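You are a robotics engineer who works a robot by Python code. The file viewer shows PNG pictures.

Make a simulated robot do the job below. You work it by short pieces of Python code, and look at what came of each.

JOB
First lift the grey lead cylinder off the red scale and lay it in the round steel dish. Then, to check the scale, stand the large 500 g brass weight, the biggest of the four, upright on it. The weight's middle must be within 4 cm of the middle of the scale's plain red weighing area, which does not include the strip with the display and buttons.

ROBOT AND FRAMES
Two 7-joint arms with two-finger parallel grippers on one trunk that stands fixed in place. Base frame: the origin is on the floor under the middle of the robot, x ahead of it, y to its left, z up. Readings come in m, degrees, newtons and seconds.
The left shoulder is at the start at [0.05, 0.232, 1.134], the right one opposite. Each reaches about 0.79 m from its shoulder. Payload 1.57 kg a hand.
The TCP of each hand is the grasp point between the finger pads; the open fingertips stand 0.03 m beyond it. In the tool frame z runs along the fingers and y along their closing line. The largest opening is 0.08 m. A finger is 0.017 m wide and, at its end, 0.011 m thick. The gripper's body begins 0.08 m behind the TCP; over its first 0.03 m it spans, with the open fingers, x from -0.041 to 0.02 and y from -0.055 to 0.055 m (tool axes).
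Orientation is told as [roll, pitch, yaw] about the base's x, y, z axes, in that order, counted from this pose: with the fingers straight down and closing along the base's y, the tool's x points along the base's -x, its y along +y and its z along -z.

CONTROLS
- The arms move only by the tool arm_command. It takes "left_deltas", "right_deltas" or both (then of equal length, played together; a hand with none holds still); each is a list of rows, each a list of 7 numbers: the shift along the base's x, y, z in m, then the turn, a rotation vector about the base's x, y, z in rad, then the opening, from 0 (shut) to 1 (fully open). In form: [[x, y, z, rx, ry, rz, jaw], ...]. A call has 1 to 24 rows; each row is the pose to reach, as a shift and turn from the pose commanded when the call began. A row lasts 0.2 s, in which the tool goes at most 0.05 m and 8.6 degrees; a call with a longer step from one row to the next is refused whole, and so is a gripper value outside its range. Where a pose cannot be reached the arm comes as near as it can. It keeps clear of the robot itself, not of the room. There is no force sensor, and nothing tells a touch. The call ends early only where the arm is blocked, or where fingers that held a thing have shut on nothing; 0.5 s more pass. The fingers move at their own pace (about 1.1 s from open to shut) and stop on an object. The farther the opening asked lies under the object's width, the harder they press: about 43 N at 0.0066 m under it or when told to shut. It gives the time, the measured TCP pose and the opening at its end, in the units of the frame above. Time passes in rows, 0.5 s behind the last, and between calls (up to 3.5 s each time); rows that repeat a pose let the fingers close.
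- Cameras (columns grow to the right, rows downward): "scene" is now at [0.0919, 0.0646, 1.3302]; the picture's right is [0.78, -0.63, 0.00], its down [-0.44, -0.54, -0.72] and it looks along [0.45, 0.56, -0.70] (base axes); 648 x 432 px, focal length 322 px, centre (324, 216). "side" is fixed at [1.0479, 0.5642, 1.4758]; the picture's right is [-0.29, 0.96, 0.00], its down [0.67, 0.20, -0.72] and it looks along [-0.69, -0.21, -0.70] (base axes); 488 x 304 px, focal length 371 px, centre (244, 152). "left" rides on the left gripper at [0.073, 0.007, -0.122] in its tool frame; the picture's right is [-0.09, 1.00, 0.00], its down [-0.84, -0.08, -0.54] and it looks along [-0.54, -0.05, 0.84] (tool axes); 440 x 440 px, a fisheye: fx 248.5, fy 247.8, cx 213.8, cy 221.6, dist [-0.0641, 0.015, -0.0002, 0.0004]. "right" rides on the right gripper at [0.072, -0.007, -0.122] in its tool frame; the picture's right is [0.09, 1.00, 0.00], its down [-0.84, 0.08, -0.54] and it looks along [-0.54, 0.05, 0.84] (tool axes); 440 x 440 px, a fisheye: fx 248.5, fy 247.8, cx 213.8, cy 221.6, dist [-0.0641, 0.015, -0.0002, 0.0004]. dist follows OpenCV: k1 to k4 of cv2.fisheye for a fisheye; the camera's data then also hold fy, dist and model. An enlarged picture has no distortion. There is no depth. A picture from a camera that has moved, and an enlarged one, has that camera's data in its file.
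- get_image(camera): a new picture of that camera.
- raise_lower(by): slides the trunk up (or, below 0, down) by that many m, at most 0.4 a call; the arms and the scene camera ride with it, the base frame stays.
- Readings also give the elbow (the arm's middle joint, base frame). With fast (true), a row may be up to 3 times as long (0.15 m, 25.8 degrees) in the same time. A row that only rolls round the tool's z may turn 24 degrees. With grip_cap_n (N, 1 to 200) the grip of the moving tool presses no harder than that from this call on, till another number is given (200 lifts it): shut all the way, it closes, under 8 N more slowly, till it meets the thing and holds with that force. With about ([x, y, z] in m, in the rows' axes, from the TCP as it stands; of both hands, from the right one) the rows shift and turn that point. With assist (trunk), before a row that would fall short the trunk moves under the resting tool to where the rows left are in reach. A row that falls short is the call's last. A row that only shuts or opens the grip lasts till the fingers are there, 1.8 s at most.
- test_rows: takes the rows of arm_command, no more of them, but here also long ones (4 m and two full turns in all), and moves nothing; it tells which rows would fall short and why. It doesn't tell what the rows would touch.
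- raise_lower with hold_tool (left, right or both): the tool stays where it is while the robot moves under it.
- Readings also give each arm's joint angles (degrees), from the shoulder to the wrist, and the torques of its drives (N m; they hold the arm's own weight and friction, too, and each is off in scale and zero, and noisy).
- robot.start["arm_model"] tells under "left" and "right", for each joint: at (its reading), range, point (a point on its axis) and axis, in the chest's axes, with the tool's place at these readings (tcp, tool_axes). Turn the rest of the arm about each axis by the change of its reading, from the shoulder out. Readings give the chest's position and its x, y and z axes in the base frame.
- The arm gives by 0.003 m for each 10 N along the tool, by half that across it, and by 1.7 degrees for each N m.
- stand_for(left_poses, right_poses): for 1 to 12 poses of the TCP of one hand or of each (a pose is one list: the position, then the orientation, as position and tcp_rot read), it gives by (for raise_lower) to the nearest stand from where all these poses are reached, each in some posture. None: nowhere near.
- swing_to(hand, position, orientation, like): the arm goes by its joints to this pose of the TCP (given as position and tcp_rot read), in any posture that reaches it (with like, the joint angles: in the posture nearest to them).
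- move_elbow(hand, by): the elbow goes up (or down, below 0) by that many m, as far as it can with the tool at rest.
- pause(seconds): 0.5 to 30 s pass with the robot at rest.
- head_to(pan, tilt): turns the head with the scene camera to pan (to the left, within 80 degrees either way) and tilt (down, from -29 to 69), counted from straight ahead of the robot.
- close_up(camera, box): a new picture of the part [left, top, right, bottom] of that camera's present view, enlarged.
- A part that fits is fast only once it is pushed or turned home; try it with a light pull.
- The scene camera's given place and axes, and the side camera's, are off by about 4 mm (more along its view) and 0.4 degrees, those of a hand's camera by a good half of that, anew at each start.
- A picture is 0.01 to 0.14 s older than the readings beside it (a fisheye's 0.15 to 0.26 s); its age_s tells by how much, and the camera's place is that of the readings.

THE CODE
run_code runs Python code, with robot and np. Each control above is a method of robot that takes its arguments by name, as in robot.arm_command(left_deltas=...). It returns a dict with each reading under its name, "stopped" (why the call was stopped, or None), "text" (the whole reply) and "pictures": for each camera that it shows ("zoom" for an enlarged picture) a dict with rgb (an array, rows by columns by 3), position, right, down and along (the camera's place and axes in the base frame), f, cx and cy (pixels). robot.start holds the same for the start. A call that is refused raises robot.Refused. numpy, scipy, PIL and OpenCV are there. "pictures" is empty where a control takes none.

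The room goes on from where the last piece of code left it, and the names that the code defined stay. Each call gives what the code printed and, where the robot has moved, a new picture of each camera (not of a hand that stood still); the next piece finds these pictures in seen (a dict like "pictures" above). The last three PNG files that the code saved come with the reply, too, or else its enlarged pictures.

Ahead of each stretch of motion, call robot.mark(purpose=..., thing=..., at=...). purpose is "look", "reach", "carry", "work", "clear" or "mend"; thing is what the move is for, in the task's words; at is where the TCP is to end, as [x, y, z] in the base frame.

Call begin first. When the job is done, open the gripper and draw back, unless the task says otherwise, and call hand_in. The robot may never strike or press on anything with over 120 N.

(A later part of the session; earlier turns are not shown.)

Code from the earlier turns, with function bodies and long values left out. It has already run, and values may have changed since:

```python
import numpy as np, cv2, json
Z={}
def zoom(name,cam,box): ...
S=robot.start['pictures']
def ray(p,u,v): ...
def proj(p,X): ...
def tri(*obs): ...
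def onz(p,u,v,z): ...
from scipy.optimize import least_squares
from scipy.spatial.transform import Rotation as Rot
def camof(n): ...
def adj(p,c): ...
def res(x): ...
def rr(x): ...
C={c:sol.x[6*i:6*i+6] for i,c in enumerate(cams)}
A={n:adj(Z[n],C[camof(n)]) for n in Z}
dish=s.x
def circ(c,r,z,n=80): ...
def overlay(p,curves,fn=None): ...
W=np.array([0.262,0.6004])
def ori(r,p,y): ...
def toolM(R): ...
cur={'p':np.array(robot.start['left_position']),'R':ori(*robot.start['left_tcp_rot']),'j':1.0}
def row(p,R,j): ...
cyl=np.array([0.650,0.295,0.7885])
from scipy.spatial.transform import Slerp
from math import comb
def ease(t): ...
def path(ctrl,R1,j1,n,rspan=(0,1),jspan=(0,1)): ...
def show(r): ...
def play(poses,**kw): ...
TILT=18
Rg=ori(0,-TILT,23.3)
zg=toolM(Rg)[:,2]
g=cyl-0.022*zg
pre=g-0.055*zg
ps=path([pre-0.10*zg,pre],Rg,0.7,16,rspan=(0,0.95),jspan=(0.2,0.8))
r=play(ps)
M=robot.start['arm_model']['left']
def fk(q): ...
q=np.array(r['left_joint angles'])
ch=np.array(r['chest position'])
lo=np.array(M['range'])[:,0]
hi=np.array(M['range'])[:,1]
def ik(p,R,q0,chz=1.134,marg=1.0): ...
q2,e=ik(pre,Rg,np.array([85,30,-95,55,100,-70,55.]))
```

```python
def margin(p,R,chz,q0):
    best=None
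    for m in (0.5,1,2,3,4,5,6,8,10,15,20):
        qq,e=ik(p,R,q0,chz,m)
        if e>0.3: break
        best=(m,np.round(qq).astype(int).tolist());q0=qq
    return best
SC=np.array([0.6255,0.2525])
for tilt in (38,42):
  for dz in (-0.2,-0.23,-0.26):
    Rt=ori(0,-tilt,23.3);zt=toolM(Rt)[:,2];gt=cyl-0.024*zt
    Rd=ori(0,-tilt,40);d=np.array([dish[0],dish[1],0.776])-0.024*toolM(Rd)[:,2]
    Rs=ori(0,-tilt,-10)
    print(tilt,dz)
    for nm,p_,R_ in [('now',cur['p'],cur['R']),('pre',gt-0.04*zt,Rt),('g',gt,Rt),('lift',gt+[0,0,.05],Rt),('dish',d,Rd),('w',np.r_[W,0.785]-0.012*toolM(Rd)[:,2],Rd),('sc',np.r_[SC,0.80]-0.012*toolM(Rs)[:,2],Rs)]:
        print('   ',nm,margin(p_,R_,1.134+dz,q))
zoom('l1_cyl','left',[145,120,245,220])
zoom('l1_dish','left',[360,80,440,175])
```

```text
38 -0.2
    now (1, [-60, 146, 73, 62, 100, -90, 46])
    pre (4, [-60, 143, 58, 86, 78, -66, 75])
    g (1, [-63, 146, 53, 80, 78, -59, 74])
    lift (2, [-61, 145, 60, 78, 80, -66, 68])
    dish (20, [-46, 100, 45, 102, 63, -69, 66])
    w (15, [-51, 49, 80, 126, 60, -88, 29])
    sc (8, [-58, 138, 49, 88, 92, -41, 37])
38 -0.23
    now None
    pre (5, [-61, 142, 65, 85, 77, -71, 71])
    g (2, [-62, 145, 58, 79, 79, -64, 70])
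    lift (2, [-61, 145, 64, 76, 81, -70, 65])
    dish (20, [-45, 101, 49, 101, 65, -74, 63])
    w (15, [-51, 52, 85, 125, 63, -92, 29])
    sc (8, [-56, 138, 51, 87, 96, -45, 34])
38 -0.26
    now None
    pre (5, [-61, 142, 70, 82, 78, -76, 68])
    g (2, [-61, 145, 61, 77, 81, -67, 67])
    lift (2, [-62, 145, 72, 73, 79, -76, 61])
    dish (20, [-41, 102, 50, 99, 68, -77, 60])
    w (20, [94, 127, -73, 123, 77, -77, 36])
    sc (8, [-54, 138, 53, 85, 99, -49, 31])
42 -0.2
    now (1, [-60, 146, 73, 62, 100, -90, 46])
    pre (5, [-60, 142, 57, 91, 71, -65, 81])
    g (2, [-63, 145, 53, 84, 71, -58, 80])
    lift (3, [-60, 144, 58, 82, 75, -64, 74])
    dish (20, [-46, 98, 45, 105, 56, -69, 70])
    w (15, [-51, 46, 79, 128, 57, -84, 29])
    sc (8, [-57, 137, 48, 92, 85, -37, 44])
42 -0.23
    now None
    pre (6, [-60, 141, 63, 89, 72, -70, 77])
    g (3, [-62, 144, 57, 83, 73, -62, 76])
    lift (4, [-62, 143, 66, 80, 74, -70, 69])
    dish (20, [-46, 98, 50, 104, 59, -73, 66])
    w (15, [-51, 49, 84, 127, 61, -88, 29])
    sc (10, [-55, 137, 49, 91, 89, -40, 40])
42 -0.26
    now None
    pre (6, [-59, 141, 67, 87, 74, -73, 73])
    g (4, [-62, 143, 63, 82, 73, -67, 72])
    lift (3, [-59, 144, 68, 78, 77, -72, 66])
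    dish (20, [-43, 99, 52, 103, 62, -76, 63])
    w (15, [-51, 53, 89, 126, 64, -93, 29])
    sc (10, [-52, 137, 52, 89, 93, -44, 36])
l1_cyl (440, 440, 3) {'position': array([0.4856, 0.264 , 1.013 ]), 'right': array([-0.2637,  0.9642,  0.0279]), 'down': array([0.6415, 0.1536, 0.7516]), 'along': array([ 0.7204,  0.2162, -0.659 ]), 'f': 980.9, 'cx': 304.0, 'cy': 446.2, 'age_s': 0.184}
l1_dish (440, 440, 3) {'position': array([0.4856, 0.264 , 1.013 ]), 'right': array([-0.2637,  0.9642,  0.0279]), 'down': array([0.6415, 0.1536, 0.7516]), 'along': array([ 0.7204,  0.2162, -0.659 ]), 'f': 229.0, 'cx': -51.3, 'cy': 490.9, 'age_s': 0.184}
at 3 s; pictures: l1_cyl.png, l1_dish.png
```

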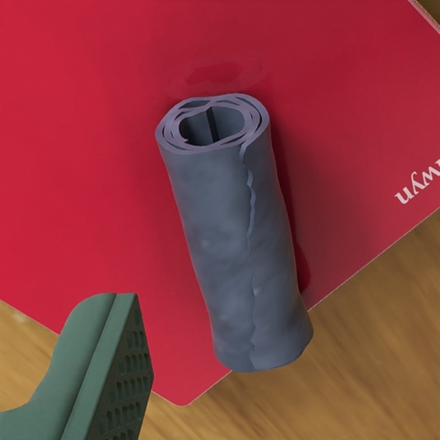

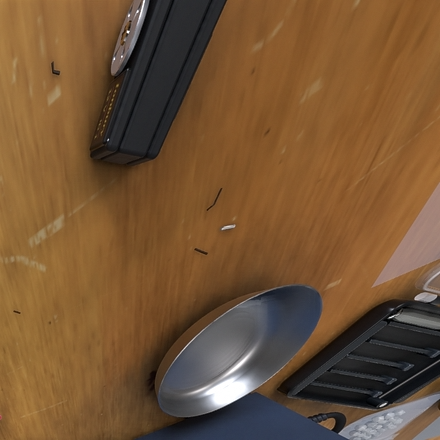

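```python
import time
print('near centre',tri((A['sc_cyl'],305,285),(Z['l1_cyl'],212,123)),onz(Z['l1_cyl'],212,123,0.7885))
print('far top',tri((A['sd_cyl'],240,230),(Z['l1_cyl'],262,371)))
print('near top',tri((A['sd_cyl'],241,56),(Z['l1_cyl'],212,152)))
print('farR',tri((A['sd_scale'],232,280),(Z['l1_cyl'],182,410)))
t0=time.time()
for bx,by in [(0.44,0.38),(0.38,0.40),(0.34,0.42),(0.30,0.42)]:
    for z1,z2 in [(0.93,0.93),(0.92,0.87),(0.87,0.87)]:
        rows=[row([bx,by,z1],cur['R'],.7),row([bx,by,z2],cur['R'],.7),row(pre,Rg,.7),row(g,Rg,.7)]
        print(bx,by,z1,z2,robot.test_rows(left_deltas=rows)['text'][:140])
print(time.time()-t0)
```

```text
near centre (array([0.6196, 0.2825, 0.7853]), array([0.0004, 0.0004])) [0.6174 0.2826 0.7885]
far top (array([0.6855, 0.3122, 0.8025]), array([0.0004, 0.0004]))
near top (array([0.6172, 0.2826, 0.8021]), array([0.0004, 0.0004]))
farR (array([0.7355, 0.2942, 0.777 ]), array([0.0009, 0.0009]))
0.44 0.38 0.93 0.93 left hand would fall short: row 3, 4 (row 3: joint 1, 2 at its end (1 is at the shoulder); short by 0.062 m and 1.0 degrees; another posture
0.44 0.38 0.92 0.87 left hand would fall short: row 3, 4 (row 3: joint 1, 2 at its end (1 is at the shoulder); short by 0.067 m and 1.0 degrees; another posture
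0.44 0.38 0.87 0.87 left hand would fall short: row 3, 4 (row 3: joint 1, 2 at its end (1 is at the shoulder); short by 0.068 m and 1.0 degrees; another posture
0.38 0.4 0.93 0.93 left hand would fall short: row 3, 4 (row 3: joint 1, 2 at its end (1 is at the shoulder); short by 0.059 m and 1.0 degrees; another posture
0.38 0.4 0.92 0.87 left hand would fall short: row 3, 4 (row 3: joint 1, 2 at its end (1 is at the shoulder); short by 0.064 m and 1.0 degrees; another posture
0.38 0.4 0.87 0.87 left hand would fall short: row 3, 4 (row 3: joint 1, 2 at its end (1 is at the shoulder); short by 0.065 m and 1.0 degrees; another posture
0.34 0.42 0.93 0.93 left hand would fall short: row 3, 4 (row 3: joint 1, 2 at its end (1 is at the shoulder); short by 0.059 m and 1.0 degrees; another posture
0.34 0.42 0.92 0.87 every row is in reach
0.34 0.42 0.87 0.87 left hand would fall short: row 3, 4 (row 3: joint 1, 2 at its end (1 is at the shoulder); short by 0.064 m and 1.0 degrees; another posture
0.3 0.42 0.93 0.93 left hand would fall short: row 3, 4 (row 3: joint 1, 2 at its end (1 is at the shoulder); short by 0.062 m and 0.0 degrees; another posture
0.3 0.42 0.92 0.87 every row is in reach
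0.3 0.42 0.87 0.87 left hand would fall short: row 3, 4 (row 3: joint 1, 2 at its end (1 is at the shoulder); short by 0.067 m and 0.0 degrees; another posture
2.3160581588745117
at 3 s; pictures: scene, side
```

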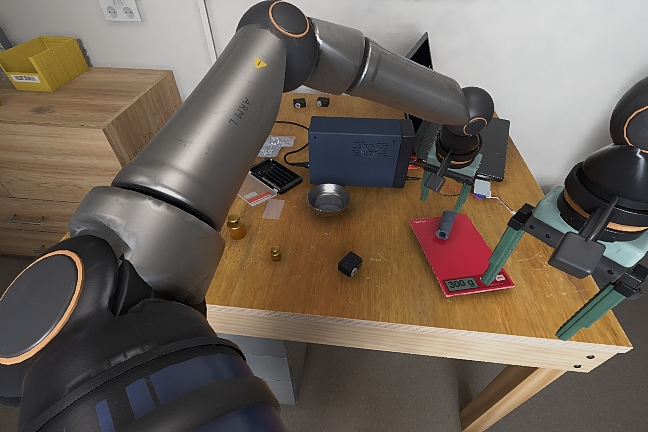

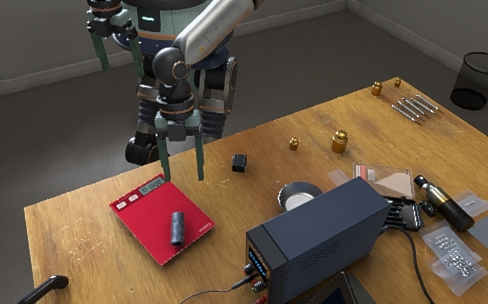

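```python
cyl=np.array([0.6512,0.2962,0.7888]); g=cyl-0.022*zg; pre=g-0.05*zg
def bez(P,u):
    P=np.array(P,float);m=len(P)-1
    return sum(comb(m,i)*(1-u)**(m-i)*u**i*P[i] for i in range(m+1))
def loop(bx,by,zb,w,n1=11,n2=13,off=np.zeros(3)):
    B=np.array([bx,by,zb]);p0=cur['p'];out=[]
    sl=Slerp([0,1],Rot.concatenate([cur['R'],Rg]))
    for k in range(1,n1+1): out.append((bez([p0,p0+[-0.01,0,0.02],B+[0,0,w],B],k/n1)+off,cur['R'],.7))
    for k in range(1,n2+1): out.append((bez([B,B-[0,0,w],pre-0.02*zg,pre],k/n2)+off,sl(k/n2),.7))
    return out
def test(poses): return robot.test_rows(left_deltas=[[float(x) for x in row(*q_)] for q_ in poses])['text']
for bx,by in [(0.37,0.41),(0.34,0.42),(0.31,0.42),(0.34,0.37),(0.36,0.47)]:
    for w in (0.04,0.08):
        print(bx,by,w,[(zb,int(test(loop(bx,by,zb,w)).startswith('every'))) for zb in (0.875,0.89,0.905,0.92,0.935,0.95,0.97,0.99)])
```

```text
0.37 0.41 0.04 [(0.875, 0), (0.89, 0), (0.905, 0), (0.92, 0), (0.935, 0), (0.95, 0), (0.97, 0), (0.99, 0)]
0.37 0.41 0.08 [(0.875, 0), (0.89, 0), (0.905, 0), (0.92, 0), (0.935, 0), (0.95, 0), (0.97, 0), (0.99, 0)]
0.34 0.42 0.04 [(0.875, 0), (0.89, 0), (0.905, 0), (0.92, 0), (0.935, 0), (0.95, 0), (0.97, 0), (0.99, 0)]
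0.34 0.42 0.08 [(0.875, 1), (0.89, 1), (0.905, 0), (0.92, 0), (0.935, 0), (0.95, 0), (0.97, 0), (0.99, 0)]
0.31 0.42 0.04 [(0.875, 1), (0.89, 1), (0.905, 0), (0.92, 0), (0.935, 0), (0.95, 0), (0.97, 0), (0.99, 0)]
0.31 0.42 0.08 [(0.875, 1), (0.89, 1), (0.905, 1), (0.92, 1), (0.935, 0), (0.95, 0), (0.97, 0), (0.99, 0)]
0.34 0.37 0.04 [(0.875, 0), (0.89, 0), (0.905, 0), (0.92, 0), (0.935, 0), (0.95, 0), (0.97, 0), (0.99, 0)]
0.34 0.37 0.08 [(0.875, 0), (0.89, 0), (0.905, 0), (0.92, 0), (0.935, 0), (0.95, 0), (0.97, 0), (0.99, 0)]
0.36 0.47 0.04 [(0.875, 0), (0.89, 0), (0.905, 0), (0.92, 0), (0.935, 0), (0.95, 0), (0.97, 0), (0.99, 0)]
0.36 0.47 0.08 [(0.875, 0), (0.89, 0), (0.905, 0), (0.92, 0), (0.935, 0), (0.95, 0), (0.97, 0), (0.99, 0)]
at 3 s; pictures: scene, side
```

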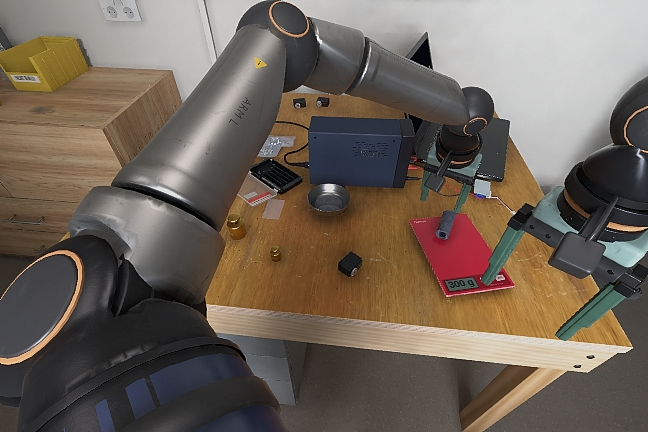

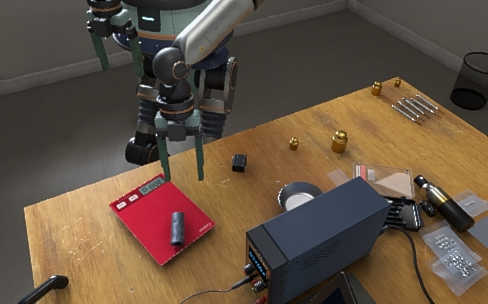

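```python
pre=g-0.06*zg
def two(B,w,n1=11,n2=13):
    save=dict(cur);B=np.array(B)
    a=path([cur['p']+[-0.08,0.035,0.025],B+[0,0,w],B],cur['R'],.7,n1)
    cur.update(p=B);b=path([pre],Rg,.7,n2);cur.update(save)
    return a,b
for bx,by in [(0.33,0.42),(0.31,0.42),(0.29,0.42),(0.31,0.44)]:
    for w in (0.05,0.08,0.11):
        print(bx,by,w,[(zb,int(test(sum(two([bx,by,zb],w),[])).startswith('every'))) for zb in (0.865,0.875,0.885,0.895,0.905)])
print('servo top',tri((S['scene'],351,259),(S['side'],240,158)))
zoom('sc_servo','scene',[305,235,395,295]);zoom('sd_servo','side',[200,138,281,188])
```

```text
0.33 0.42 0.05 [(0.865, 0), (0.875, 0), (0.885, 0), (0.895, 0), (0.905, 0)]
0.33 0.42 0.08 [(0.865, 0), (0.875, 0), (0.885, 0), (0.895, 0), (0.905, 0)]
0.33 0.42 0.11 [(0.865, 0), (0.875, 0), (0.885, 0), (0.895, 0), (0.905, 0)]
0.31 0.42 0.05 [(0.865, 0), (0.875, 0), (0.885, 0), (0.895, 0), (0.905, 0)]
0.31 0.42 0.08 [(0.865, 1), (0.875, 0), (0.885, 0), (0.895, 0), (0.905, 0)]
0.31 0.42 0.11 [(0.865, 1), (0.875, 1), (0.885, 0), (0.895, 1), (0.905, 0)]
0.29 0.42 0.05 [(0.865, 1), (0.875, 1), (0.885, 1), (0.895, 0), (0.905, 0)]
0.29 0.42 0.08 [(0.865, 1), (0.875, 1), (0.885, 1), (0.895, 1), (0.905, 1)]
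0.29 0.42 0.11 [(0.865, 1), (0.875, 1), (0.885, 1), (0.895, 1), (0.905, 1)]
0.31 0.44 0.05 [(0.865, 0), (0.875, 0), (0.885, 0), (0.895, 0), (0.905, 0)]
0.31 0.44 0.08 [(0.865, 1), (0.875, 1), (0.885, 1), (0.895, 0), (0.905, 0)]
0.31 0.44 0.11 [(0.865, 1), (0.875, 1), (0.885, 1), (0.895, 1), (0.905, 0)]
servo top (array([0.4005, 0.3578, 0.7947]), array([0.0002, 0.0002]))
sc_servo (432, 648, 3) {'position': array([0.092 , 0.0646, 1.3306]), 'right': array([ 0.779, -0.627,  0.   ]), 'down': array([-0.4369, -0.5428, -0.7173]), 'along': array([ 0.4497,  0.5588, -0.6968]), 'f': 2320.5, 'cx': 136.8, 'cy': -136.8, 'age_s': 0.107}
sd_servo (304, 488, 3) {'position': array([1.0479, 0.5642, 1.4758]), 'right': array([-0.2894,  0.9572,  0.    ]), 'down': array([ 0.6667,  0.2015, -0.7176]), 'along': array([-0.6869, -0.2077, -0.6965]), 'f': 2232.8, 'cx': 265.1, 'cy': 85.7, 'age_s': 0.112}
at 3 s; pictures: scene, side, sc_servo.png, sd_servo.png
```

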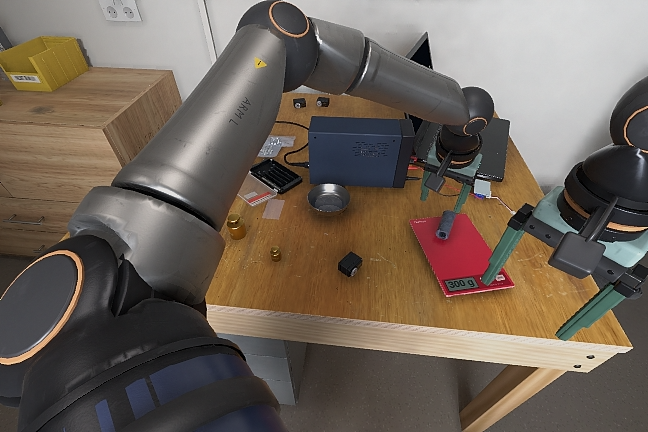

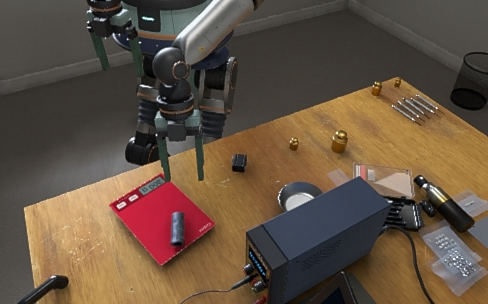

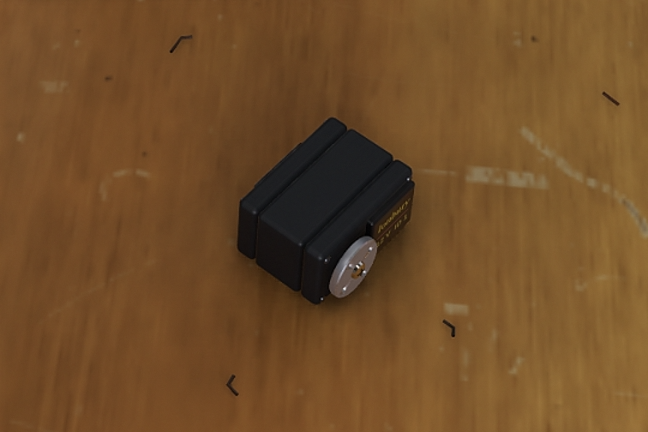

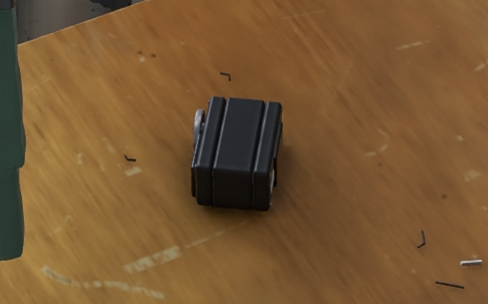

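```python
def play(poses,**kw):
    t=test(poses)
    if not t.startswith('every'):
        print('NOT MOVED:',t);return None
    rows=[[float(x) for x in row(*q_)] for q_ in poses]
    r=robot.arm_command(left_deltas=rows,**kw)
    if r['stopped'] is None and 'out of reach' not in r['text']: cur.update(p=np.array(poses[-1][0]),R=poses[-1][1],j=poses[-1][2])
    else: cur.update(p=np.array(r['left_position']),R=ori(*r['left_tcp_rot']));print(r['text'])
    print('commanded',poses[-1][0],poses[-1][1].as_euler('xyz',degrees=True));show(r);return r
a,b=two([0.293,0.425,0.878],0.09,n1=13)
robot.mark(purpose='mend',thing='left arm posture, to reach the grey lead cylinder',at=[0.293,0.425,0.878])
r=play(a)
cur.update(p=np.array(r['left_position']),R=ori(*r['left_tcp_rot']))
b=path([pre],Rg,.7,14)
t=test(b+[(g,Rg,.7)]);print(t)
if t.startswith('every'):
    robot.mark(purpose='reach',thing='grey lead cylinder',at=[float(x) for x in g])
    r=play(b)
```

```text
commanded [0.293 0.425 0.878] [  0.2 -16.1  20.3]
stopped None
time_s 6.3
left_position [0.2922, 0.425, 0.8792]
left_tcp_rot [0.1, -16.1, 20.3]
left_finger_gap 0.0573
left_joint angles [-35.5, 57.2, 39.2, 134.8, 59.2, -95.3, 39.7]
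left_joint torques [1.71, 6.74, 3.97, 1.29, -0.24, 0.16, 0.05]
left_elbow [-0.0235, 0.4859, 1.0026]
chest position [0.0004, 0.0007, 1.1337]
every row is in reach
commanded [0.6279 0.2862 0.8668] [ -0.  -18.   23.3]
stopped None
time_s 9.7
left_position [0.6274, 0.2859, 0.8668]
left_tcp_rot [0.1, -17.7, 23.4]
left_finger_gap 0.0573
left_joint angles [60.9, 23.2, -40.4, 59.4, 35.3, -90.5, 40.7]
left_joint torques [13.96, 1.44, 3.04, 3.09, -0.29, 0.21, 0.02]
left_elbow [0.2976, 0.3346, 1.0128]
chest position [0.0004, 0.0007, 1.134]
at 10 s; pictures: scene, left, side
```

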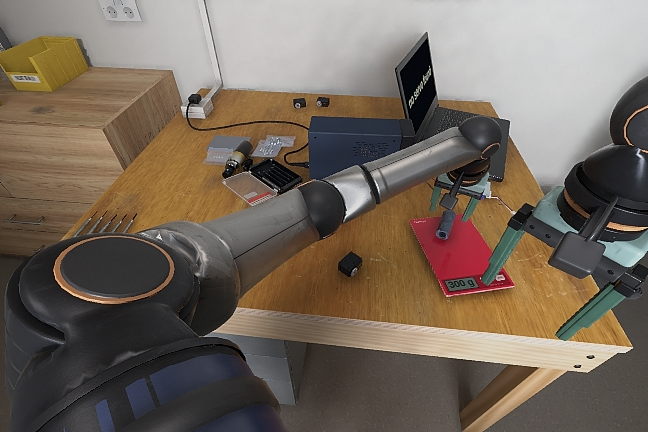

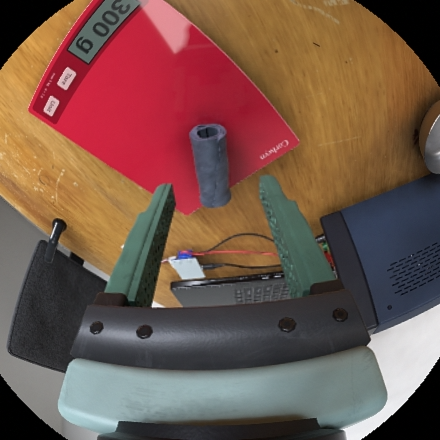

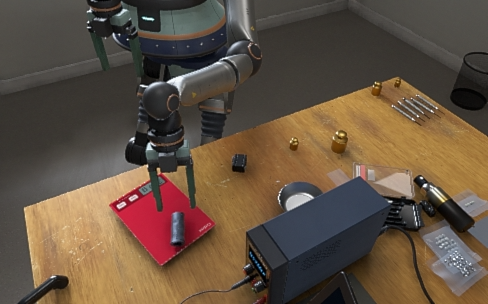

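```python
L2=seen['left']
zoom('l2_cyl','left',[145,100,295,250])
zoom('sd2_f','side',[120,180,235,252])
zoom('sc2_f','scene',[400,180,508,252])
```

```text
l2_cyl (440, 440, 3) {'position': array([0.5249, 0.2495, 0.9605]), 'right': array([-0.3164,  0.9482,  0.0286]), 'down': array([0.6114, 0.1807, 0.7705]), 'along': array([ 0.7254,  0.2612, -0.6369]), 'f': 628.9, 'cx': 200.0, 'cy': 361.9, 'age_s': 0.158}
sd2_f (304, 488, 3) {'position': array([1.0479, 0.5642, 1.4758]), 'right': array([-0.2894,  0.9572,  0.    ]), 'down': array([ 0.6667,  0.2015, -0.7176]), 'along': array([-0.6869, -0.2077, -0.6965]), 'f': 1564.8, 'cx': 524.8, 'cy': -118.2, 'age_s': 0.118}
sc2_f (432, 648, 3) {'position': array([0.092 , 0.0645, 1.3305]), 'right': array([ 0.779, -0.627,  0.   ]), 'down': array([-0.4369, -0.5428, -0.7173]), 'along': array([ 0.4497,  0.5588, -0.6968]), 'f': 1933.7, 'cx': -456.0, 'cy': 216.0, 'age_s': 0.113}
at 10 s; pictures: l2_cyl.png, sd2_f.png, sc2_f.png
```

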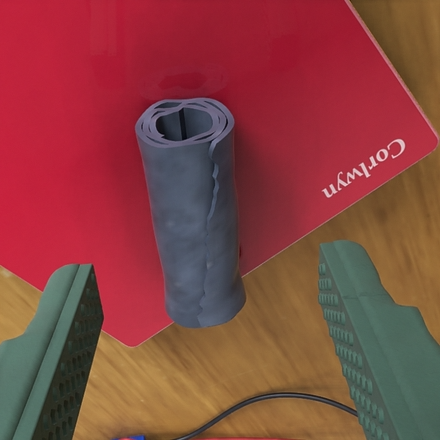

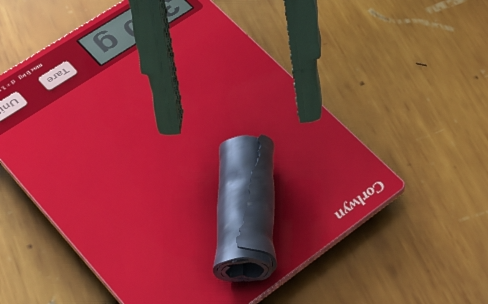

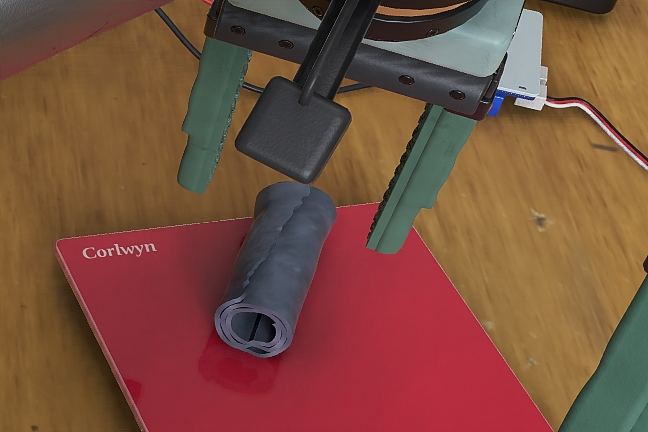

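```python
def AD(n,c): return adj(Z[n],C[c])
T=toolM(ori(*r['left_tcp_rot']));tp=np.array(r['left_position'])
for nm,o in [('tipR inner near',[(AD('sc2_f','scene'),366,248),(Z['l2_cyl'],93,263)]),
             ('tipL inner near',[(AD('sc2_f','scene'),203,193),(Z['l2_cyl'],320,243)])]:
    X,e=tri(*o);print(nm,X,e,'tool',T.T@(X-tp))
for sy in (-1,1):
    for sx in (1,-1):
        X=tp+T@np.array([sx*0.0075,sy*0.0573/2,0.03]);print(sy,sx,X,proj(Z['l2_cyl'],X),proj(AD('sc2_f','scene'),X),proj(AD('sd2_f','side'),X))
print('farR',tri((A['sd_scale'],232,280),(Z['l2_cyl'],132,350)),tri((Z['l1_cyl'],182,410),(Z['l2_cyl'],132,350)))
print('near top',tri((A['sd_cyl'],241,56),(Z['l2_cyl'],185,146)),'far top',tri((A['sd_cyl'],240,230),(Z['l2_cyl'],205,327)))
print('near bottom',tri((A['sc_cyl'],305,318),(Z['l2_cyl'],185,99)))
E=np.array([onz(Z['l2_cyl'],u,v,0.789) for u,v in [(135,125),(235,122),(156,240),(239,235),(166,310),(246,298)]]);print(E, (E-g)@toolM(Rg))
```

```text
tipR inner near [0.6393 0.2615 0.8327] [0.0001 0.0001] tool [ 0.0092 -0.0272  0.0328]
tipL inner near [0.6129 0.315  0.8362] [0.0002 0.0002] tool [0.011  0.0324 0.0287]
-1 1 [0.6406 0.2604 0.8359] [[ 87.2404 273.6907]] [[373.3183 241.6977]] [[179.0486 120.5641]]
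-1 -1 [0.6537 0.2661 0.8405] [[ 97.3938 323.115 ]] [[384.5948 208.5583]] [[176.3632 138.1299]]
1 1 [0.6178 0.313  0.836 ] [[305.0531 255.3678]] [[215.6299 191.0099]] [[293.5199 110.407 ]]
1 -1 [0.6309 0.3187 0.8405] [[305.0921 306.4809]] [[227.89   159.1498]] [[292.8112 127.6929]]
farR (array([0.7354, 0.2931, 0.7763]), array([0.0001, 0.0001])) (array([0.7522, 0.2969, 0.7612]), array([0.0004, 0.0004]))
near top (array([0.617 , 0.2813, 0.8011]), array([0.0007, 0.0007])) far top (array([0.6854, 0.3111, 0.8016]), array([0.0012, 0.0012]))
near bottom (array([0.6189, 0.2798, 0.7731]), array([0.0017, 0.0017]))
[[0.6222 0.267  0.789 ]
 [0.6125 0.2947 0.789 ]
 [0.6618 0.2843 0.789 ]
 [0.6512 0.311  0.789 ]
 [0.694  0.2971 0.789 ]
 [0.6789 0.3246 0.789 ]] [[ 0.0362 -0.0153  0.01  ]
 [ 0.0343  0.014   0.0106]
 [-0.0048 -0.0151  0.0233]
 [-0.0057  0.0136  0.0236]
 [-0.0378 -0.016   0.0341]
 [-0.0349  0.0151  0.0331]]
at 10 s; pictures: none, as the robot has not moved
```

```python
g2=g+toolM(Rg)@np.array([-0.002,-0.003,0]); g2[2]=0.811
robot.mark(purpose='reach',thing='grey lead cylinder',at=[float(x) for x in g2])
ps=path([g2],Rg,0.6,6)
r=play(ps+[(g2,Rg,0.0)],grip_cap_n=35)
zoom('sd3_f','side',[120,190,235,262]);zoom('l3_cyl','left',[135,120,305,290])
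```

```text
commanded [0.6479 0.2915 0.811 ] [  0.  -18.   23.3]
stopped None
time_s 12.1
left_position [0.6482, 0.2926, 0.8107]
left_tcp_rot [0.4, -18.1, 23.3]
left_finger_gap 0.0283
left_joint angles [61.3, 18.1, -41.5, 43.5, 33.1, -78.6, 36.2]
left_joint torques [14.29, 1.46, 2.38, 3.19, -0.23, 0.15, -0.01]
left_elbow [0.3049, 0.3138, 1.0125]
chest position [0.0004, 0.0007, 1.134]
sd3_f (304, 488, 3) {'position': array([1.0479, 0.5642, 1.4758]), 'right': array([-0.2894,  0.9572,  0.    ]), 'down': array([ 0.6667,  0.2015, -0.7176]), 'along': array([-0.6869, -0.2077, -0.6965]), 'f': 1564.8, 'cx': 524.8, 'cy': -160.4, 'age_s': 0.112}
l3_cyl (440, 440, 3) {'position': array([0.5469, 0.2543, 0.9044]), 'right': array([-0.3171,  0.9477,  0.0339]), 'down': array([0.6089, 0.1761, 0.7735]), 'along': array([ 0.7272,  0.266 , -0.6329]), 'f': 567.6, 'cx': 201.9, 'cy': 266.8, 'age_s': 0.185}
at 12 s; pictures: scene, left, side, sd3_f.png, l3_cyl.png
```

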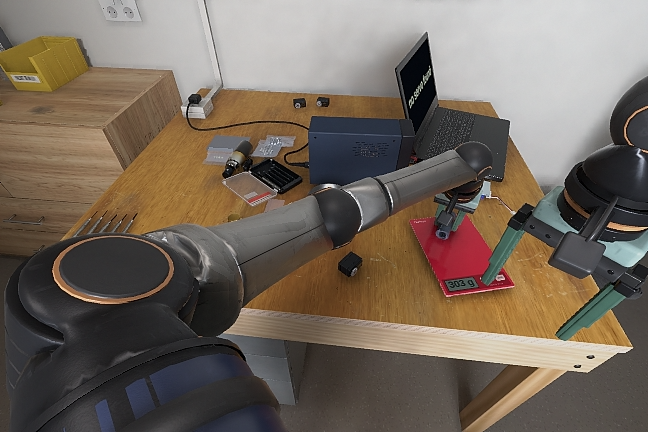

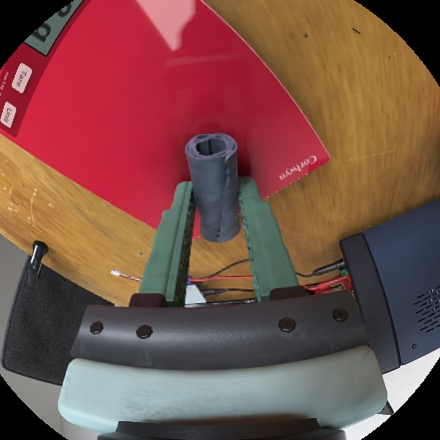

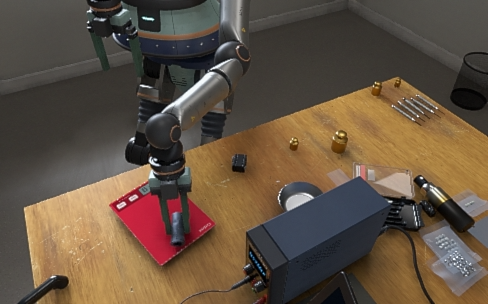

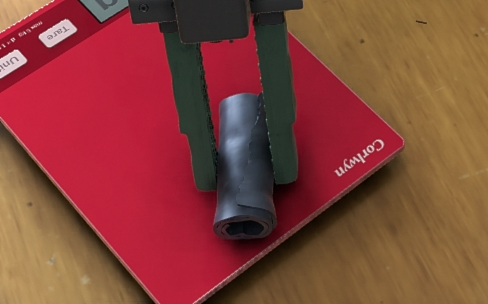

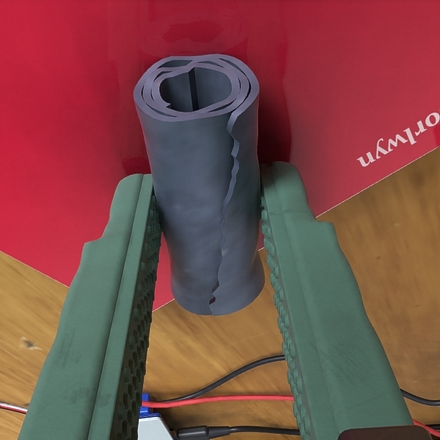

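```python
off_c=toolM(ori(*r['left_tcp_rot'])).T@(cyl-np.array(r['left_position']))
Rd=ori(0,-TILT,45)
d=np.array([dish[0],dish[1],0.7888-0.776+0.7635])-toolM(Rd)@off_c
hov=d+[0,0,0.052]
print(off_c,d,hov)
ps=path([cur['p']+[0,0,0.07],cur['p']+[-0.02,0.01,0.085],hov+[-0.01,-0.025,0.04],hov],Rd,0.0,15,rspan=(0.12,0.85))
print(np.array([p[0] for p in ps]))
robot.mark(purpose='carry',thing='grey lead cylinder, to the round steel dish',at=[float(x) for x in d])
r=play(ps)
zoom('l4_cyl','left',[135,120,305,290]);zoom('l4_dish','left',[115,70,315,270]);zoom('sc4_dish','scene',[275,150,383,222])
```

```text
[0.0028 0.002  0.0221] [0.4928 0.5358 0.7982] [0.4928 0.5358 0.8502]
[[0.6479 0.2915 0.8147]
 [0.6474 0.2918 0.8257]
 [0.6448 0.2943 0.8431]
 [0.6355 0.3046 0.8621]
 [0.6194 0.3247 0.8745]
 [0.6003 0.3502 0.8809]
 [0.5802 0.3785 0.8834]
 [0.5601 0.4079 0.8834]
 [0.5412 0.4371 0.8814]
 [0.5242 0.4646 0.8778]
 [0.5102 0.4892 0.8729]
 [0.4998 0.5098 0.8668]
 [0.4938 0.525  0.8598]
 [0.4923 0.5335 0.8531]
 [0.4928 0.5358 0.8502]]
commanded [0.4928 0.5358 0.8502] [  0. -18.  45.]
stopped None
time_s 15.6
left_position [0.4926, 0.5356, 0.8508]
left_tcp_rot [0.1, -18.0, 45.0]
left_finger_gap 0.0282
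left_joint angles [36.6, 56.5, -22.3, 76.1, 46.6, -87.8, 44.2]
left_joint torques [10.98, 8.01, 5.21, 2.8, -0.42, 0.2, 0.05]
left_elbow [0.1654, 0.4738, 1.0089]
chest position [0.0006, 0.0009, 1.1337]
l4_cyl (440, 440, 3) {'position': array([0.413 , 0.4648, 0.9433]), 'right': array([-0.642 ,  0.7661,  0.0303]), 'down': array([0.5006, 0.3888, 0.7735]), 'along': array([ 0.5807,  0.5118, -0.6331]), 'f': 567.6, 'cx': 201.9, 'cy': 266.8, 'age_s': 0.165}
l4_dish (440, 440, 3) {'position': array([0.413 , 0.4648, 0.9433]), 'right': array([-0.642 ,  0.7661,  0.0303]), 'down': array([0.5006, 0.3888, 0.7735]), 'along': array([ 0.5807,  0.5118, -0.6331]), 'f': 424.5, 'cx': 216.6, 'cy': 342.2, 'age_s': 0.165}
sc4_dish (432, 648, 3) {'position': array([0.0921, 0.0648, 1.3301]), 'right': array([ 0.7791, -0.627 ,  0.    ]), 'down': array([-0.437 , -0.543 , -0.7171]), 'along': array([ 0.4496,  0.5587, -0.697 ]), 'f': 1933.7, 'cx': 294.0, 'cy': 396.0, 'age_s': 0.12}
at 16 s; pictures: scene, left, side, l4_cyl.png, l4_dish.png, sc4_dish.png
```

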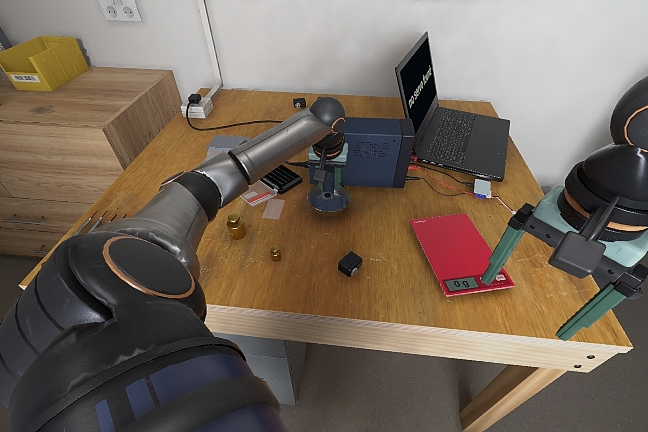

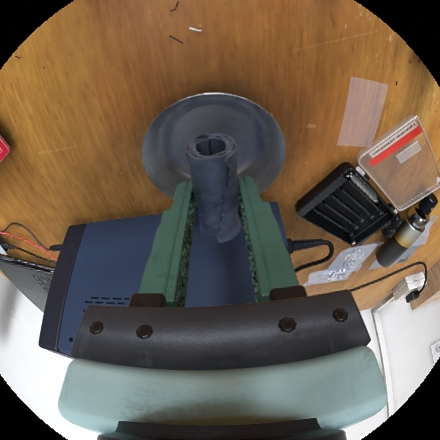

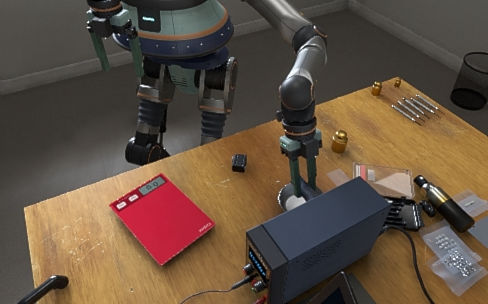

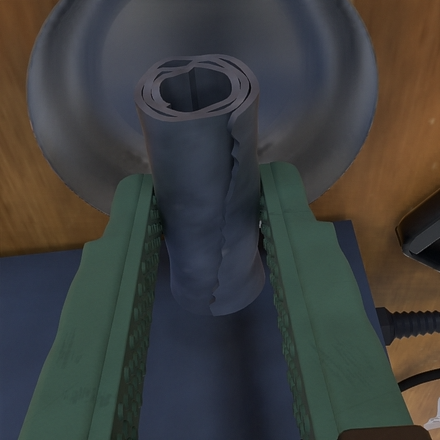

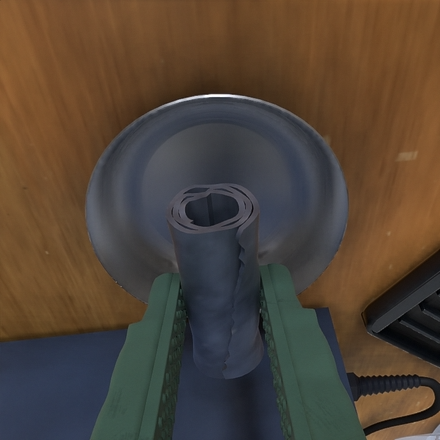

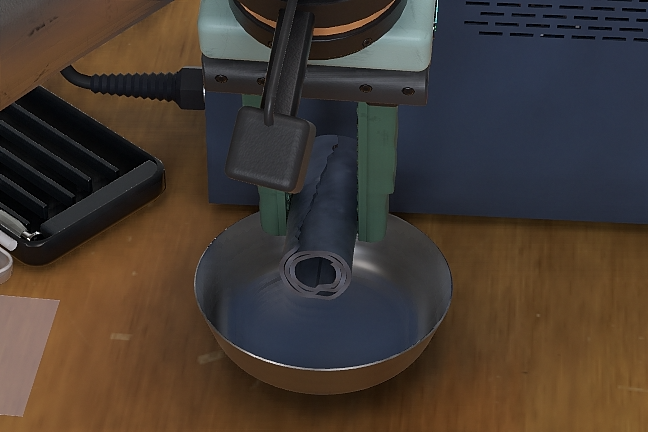

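```python
Q=np.array([onz(Z['l4_dish'],u,v,0.7938) for u,v in [(85,212),(348,205),(217,94),(120,288),(306,289),(120,134),(315,131)]])
s=least_squares(lambda x:np.linalg.norm(Q[:,:2]-x[:2],axis=1)-x[2],[0.49,0.54,0.055]);print(s.x,s.fun*1000)
sc4=AD('sc4_dish','scene')
nt=tri((sc4,317,249),(Z['l4_cyl'],196,120));ft=tri((sc4,333,134),(Z['l4_cyl'],218,316));print(nt,ft,(nt[0]+ft[0])/2)
print('at grasp',onz(Z['l3_cyl'],196,120,0.8016),onz(Z['l3_cyl'],218,316,0.8016))
print('now',onz(Z['l4_cyl'],196,120,0.8417),onz(Z['l4_cyl'],218,316,0.8417))
overlay(Z['l4_dish'],[circ(dish,dish[3],dish[2]),circ(dish,0.040,0.763)],'o1.png')
overlay(sc4,[circ(dish,dish[3],dish[2]),circ(dish,0.040,0.763)],'o2.png');None
```

```text
[0.4947 0.5394 0.0546] [-0.3201 -0.1363  0.4041  0.3942 -0.1309 -0.3124  0.1014]
(array([0.4687, 0.5138, 0.842 ]), array([0.0001, 0.0001])) (array([0.5194, 0.5647, 0.8445]), array([0.0006, 0.0006])) [0.4941 0.5393 0.8433]
at grasp [0.6176 0.2803 0.8016] [0.6872 0.3104 0.8016]
now [0.4688 0.514  0.8417] [0.5219 0.5668 0.8417]
at 16 s; pictures: o1.png, o2.png
```

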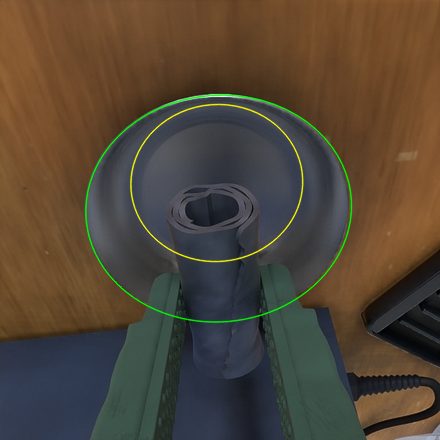

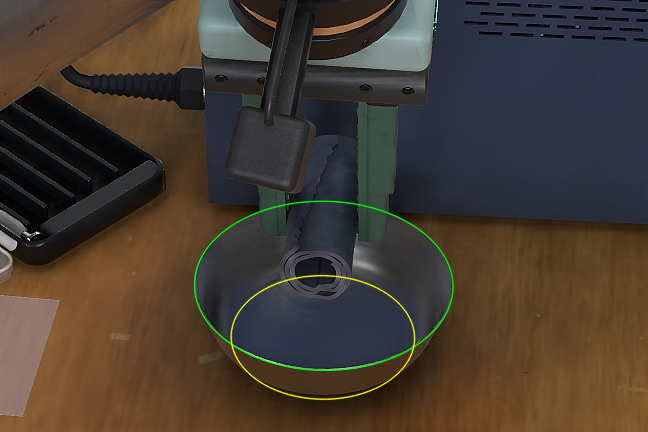

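```python
d[2]=0.7975
r=play(path([d],Rd,0.0,6))
zoom('l5_cyl','left',[135,120,305,290]);zoom('sc5_dish','scene',[275,150,383,222]);zoom('sc5_w','scene',[200,200,308,272])
```

```text
commanded [0.4928 0.5358 0.7975] [  0. -18.  45.]
stopped None
time_s 16.9
left_position [0.4933, 0.5366, 0.8053]
left_tcp_rot [-0.1, -18.1, 45.0]
left_finger_gap 0.0282
left_joint angles [33.7, 54.5, -24.6, 72.0, 45.5, -80.5, 44.4]
left_joint torques [6.65, 5.06, 2.28, 0.4, -0.25, 0.6, -0.03]
left_elbow [0.1655, 0.4666, 0.9935]
chest position [-0.001, -0.0011, 1.1348]
l5_cyl (440, 440, 3) {'position': array([0.413 , 0.4647, 0.8981]), 'right': array([-0.6417,  0.7664,  0.0293]), 'down': array([0.4993, 0.3884, 0.7746]), 'along': array([ 0.5823,  0.5116, -0.6318]), 'f': 567.6, 'cx': 201.9, 'cy': 266.8, 'age_s': 0.18}
sc5_dish (432, 648, 3) {'position': array([0.0909, 0.0635, 1.3311]), 'right': array([ 0.779 , -0.627 ,  0.0002]), 'down': array([-0.4361, -0.5421, -0.7183]), 'along': array([ 0.4505,  0.5595, -0.6957]), 'f': 1933.7, 'cx': 294.0, 'cy': 396.0, 'age_s': 0.102}
sc5_w (432, 648, 3) {'position': array([0.0909, 0.0635, 1.3311]), 'right': array([ 0.779 , -0.627 ,  0.0002]), 'down': array([-0.4361, -0.5421, -0.7183]), 'along': array([ 0.4505,  0.5595, -0.6957]), 'f': 1933.7, 'cx': 744.0, 'cy': 96.0, 'age_s': 0.102}
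at 17 s; pictures: scene, left, side, l5_cyl.png, sc5_dish.png, sc5_w.png
```

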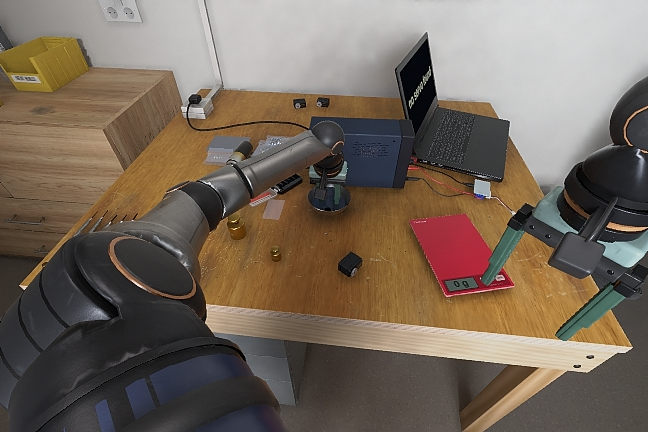

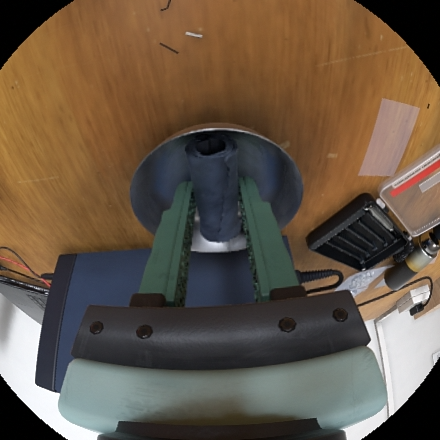

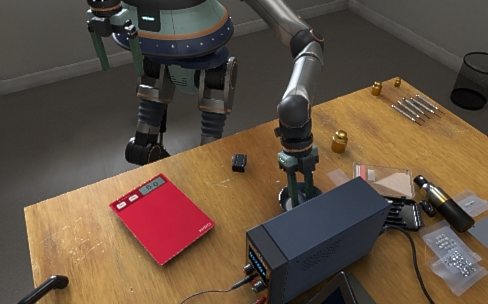

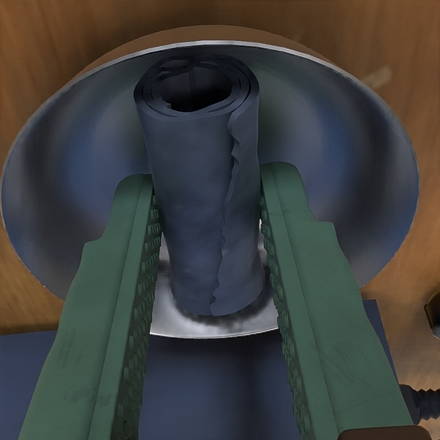

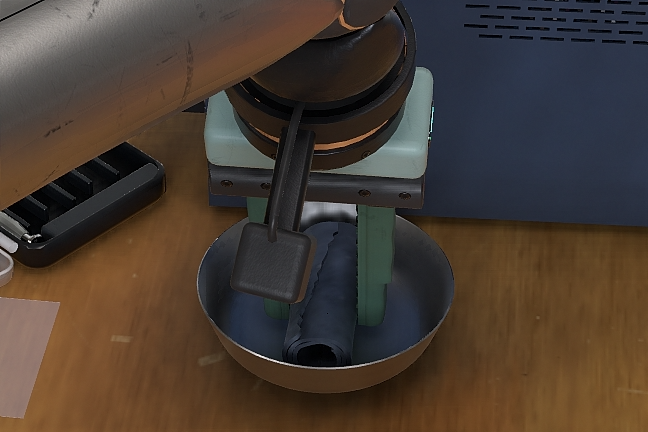

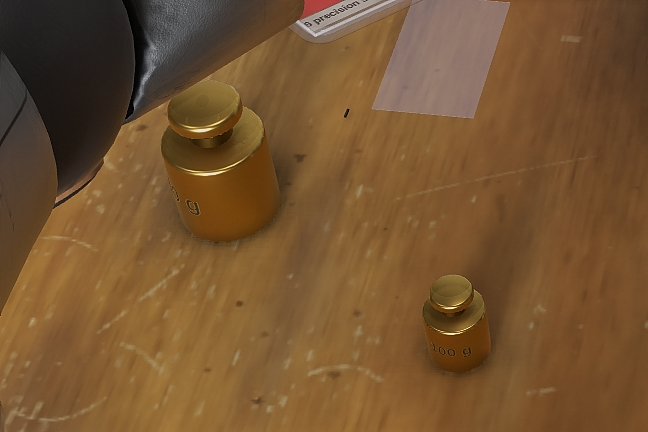

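```python
print(r['text']);print(cur)
zoom('sd5','side',[250,135,365,215])
Q=np.array([onz(Z['l5_cyl'],u,v,0.7938) for u,v in [(1,185),(419,190),(205,41),(215,338),(55,293),(358,290),(70,84)]])
s=least_squares(lambda x:np.linalg.norm(Q[:,:2]-x[:2],axis=1)-x[2],[0.49,0.54,0.055]);print(s.x,s.fun*1000)
q5=np.array(r['left_joint angles'])
def jac(q,off):
    f=lambda q:(lambda a:a[0]+a[1]@off)(fk(q))
    return np.array([(f(q+np.eye(7)[i]*0.1)-f(q))/np.radians(0.1) for i in range(7)])
dt=np.array(r['left_joint torques'])-np.array([10.98, 8.01, 5.21, 2.8, -0.42, 0.2, 0.05])
J=jac(q5,off_c);F=np.linalg.lstsq(J,-dt,rcond=None)[0];print('force at cylinder',F,J@F+dt)
```

```text
time_s: 16.9
left_position: [0.4933, 0.5366, 0.8053]
left_tcp_rot: [-0.1, -18.1, 45.0]
left_finger_gap: 0.0282
left_joint angles: [33.7, 54.5, -24.6, 72.0, 45.5, -80.5, 44.4]
left_joint torques: [6.65, 5.06, 2.28, 0.4, -0.25, 0.6, -0.03]
left_elbow: [0.1655, 0.4666, 0.9935]
right_position: [0.4022, 0.0684, 1.0228]
right_tcp_rot: [0.1, -0.1, 0.0]
right_finger_gap: 0.0801
right_joint angles: [94.5, -2.3, -76.4, 78.1, -88.4, 104.0, -98.8]
right_joint torques: [12.3, -0.44, 5.11, -1.47, -0.08, -0.26, 0.0]
right_elbow: [0.342, -0.1969, 1.1601]
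left joints allow a turn about the tool's z of: [220.0, -190.0]
trunk travel left (down, up): [-0.302, 0.141]
chest position: [-0.001, -0.0011, 1.1348]
chest axes: [[1.0, 0.0, 0.001], [0.0, 1.0, 0.001], [-0.001, -0.001, 1.0]]
head pan, tilt: [51.2, 44.2]
{'p': array([0.4928, 0.5358, 0.7975]), 'R': Rotation.from_matrix(array([[ 0.6725, -0.7071, -0.2185],
                            [ 0.6725,  0.7071, -0.2185],
                            [ 0.309 , -0.    ,  0.9511]])), 'j': np.float64(0.0)}
sd5 (304, 488, 3) {'position': array([1.0479, 0.5642, 1.4758]), 'right': array([-0.2894,  0.9572,  0.    ]), 'down': array([ 0.6667,  0.2015, -0.7176]), 'along': array([-0.6869, -0.2077, -0.6965]), 'f': 1408.3, 'cx': 2.7, 'cy': 64.6, 'age_s': 0.107}
[0.4957 0.5411 0.0543] [ 0.125  -0.0344  0.0797  0.1744 -0.1887 -0.0734 -0.0826]
force at cylinder [-4.8562 -2.6089 13.8345] [ 0.1391  0.0276 -0.2122 -0.0565  0.0387 -0.0237 -0.083 ]
at 17 s; pictures: sd5.png
```

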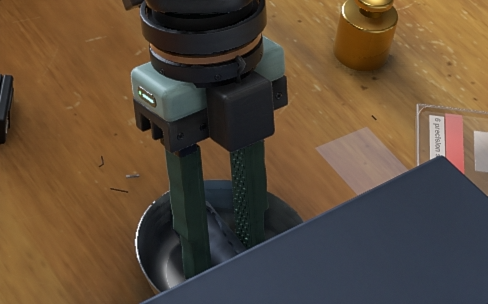

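```python
Rw=ori(0,-TILT,45);Tw=toolM(Rw);zw=Tw[:,2]
gw=np.r_[W,0.787]-Tw@np.array([0.001,0.002,0.014]);prew=gw-0.075*zw
rel=np.array([0.4933,0.5366,0.8045])
save=dict(cur);cur.update(p=rel,j=0.55)
ps=path([rel+[-0.008,-0.008,0.08],rel+[-0.02,-0.01,0.10],prew-0.035*zw+[0.02,0,0],prew],Rw,0.85,14,jspan=(0.3,0.8));cur.update(save)
print(gw,np.array([p[0] for p in ps]))
Rs=ori(0,-TILT,12)
t=test([(rel,Rd,0.0),(rel,Rd,0.55)]+ps+[(gw,Rw,.8),(gw+[0,0,.07],Rw,.8),(np.r_[SC,0.86],Rs,.8),(np.r_[SC,0.815],Rs,.8)]);print(t)
if t.startswith('every'):
    robot.mark(purpose='clear',thing='grey lead cylinder in the round steel dish',at=[float(x) for x in rel])
    r=play([(rel,Rd,0.0),(rel,Rd,0.55)])
    if r['left_finger_gap']>0.04:
        robot.mark(purpose='reach',thing='large 500 g brass weight',at=[float(x) for x in gw])
        r=play(ps)
        zoom('l6_w','left',[135,80,305,250]);zoom('sc6_dish','scene',[275,150,383,222]);zoom('sd6_w','side',[290,100,390,162])
```

```text
[0.261  0.5966 0.8006] [[0.4929 0.5362 0.8084]
 [0.4915 0.5351 0.8197]
 [0.4879 0.5336 0.8378]
 [0.4775 0.5328 0.8598]
 [0.4548 0.535  0.8781]
 [0.4242 0.5398 0.8886]
 [0.3907 0.5461 0.8936]
 [0.3569 0.553  0.8952]
 [0.3248 0.5599 0.8943]
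 [0.2962 0.5663 0.8915]
 [0.2727 0.572  0.8871]
 [0.2557 0.5764 0.8814]
 [0.2466 0.5793 0.8752]
 [0.2446 0.5802 0.872 ]]
every row is in reach
commanded [0.4933 0.5366 0.8045] [  0. -18.  45.]
stopped None
time_s 17.6
left_position [0.4955, 0.5366, 0.8044]
left_tcp_rot [-0.2, -17.6, 45.1]
left_finger_gap 0.0439
left_joint angles [34.1, 54.4, -24.6, 71.6, 45.8, -80.9, 44.1]
left_joint torques [8.76, 8.13, 4.3, 2.38, -0.22, 0.08, 0.03]
left_elbow [0.1639, 0.4652, 0.998]
chest position [0.0001, 0.0004, 1.1343]
commanded [0.2446 0.5802 0.872 ] [  0. -18.  45.]
stopped None
time_s 21.1
left_position [0.246, 0.5812, 0.8744]
left_tcp_rot [-0.1, -18.0, 45.0]
left_finger_gap 0.068
left_joint angles [18.6, 124.7, -64.6, 115.6, 89.4, -28.9, 53.6]
left_joint torques [1.67, 9.33, 3.49, -1.91, -0.11, 0.05, -0.02]
left_elbow [0.0095, 0.4861, 1.2811]
chest position [0.0001, 0.0004, 1.134]
l6_w (440, 440, 3) {'position': array([0.1642, 0.5089, 0.9666]), 'right': array([-0.6424,  0.7659,  0.0281]), 'down': array([0.5002, 0.3912, 0.7725]), 'along': array([ 0.5807,  0.5102, -0.6344]), 'f': 524.6, 'cx': 201.8, 'cy': 373.2, 'age_s': 0.165}
sc6_dish (432, 648, 3) {'position': array([0.0919, 0.0645, 1.3303]), 'right': array([ 0.779, -0.627,  0.   ]), 'down': array([-0.4368, -0.5428, -0.7173]), 'along': array([ 0.4498,  0.5588, -0.6967]), 'f': 1933.7, 'cx': 294.0, 'cy': 396.0, 'age_s': 0.121}
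sd6_w (304, 488, 3) {'position': array([1.0479, 0.5642, 1.4758]), 'right': array([-0.2894,  0.9572,  0.    ]), 'down': array([ 0.6667,  0.2015, -0.7176]), 'along': array([-0.6869, -0.2077, -0.6965]), 'f': 1808.6, 'cx': -224.5, 'cy': 254.5, 'age_s': 0.126}
at 21 s; pictures: scene, left, side, l6_w.png, sc6_dish.png, sd6_w.png
```

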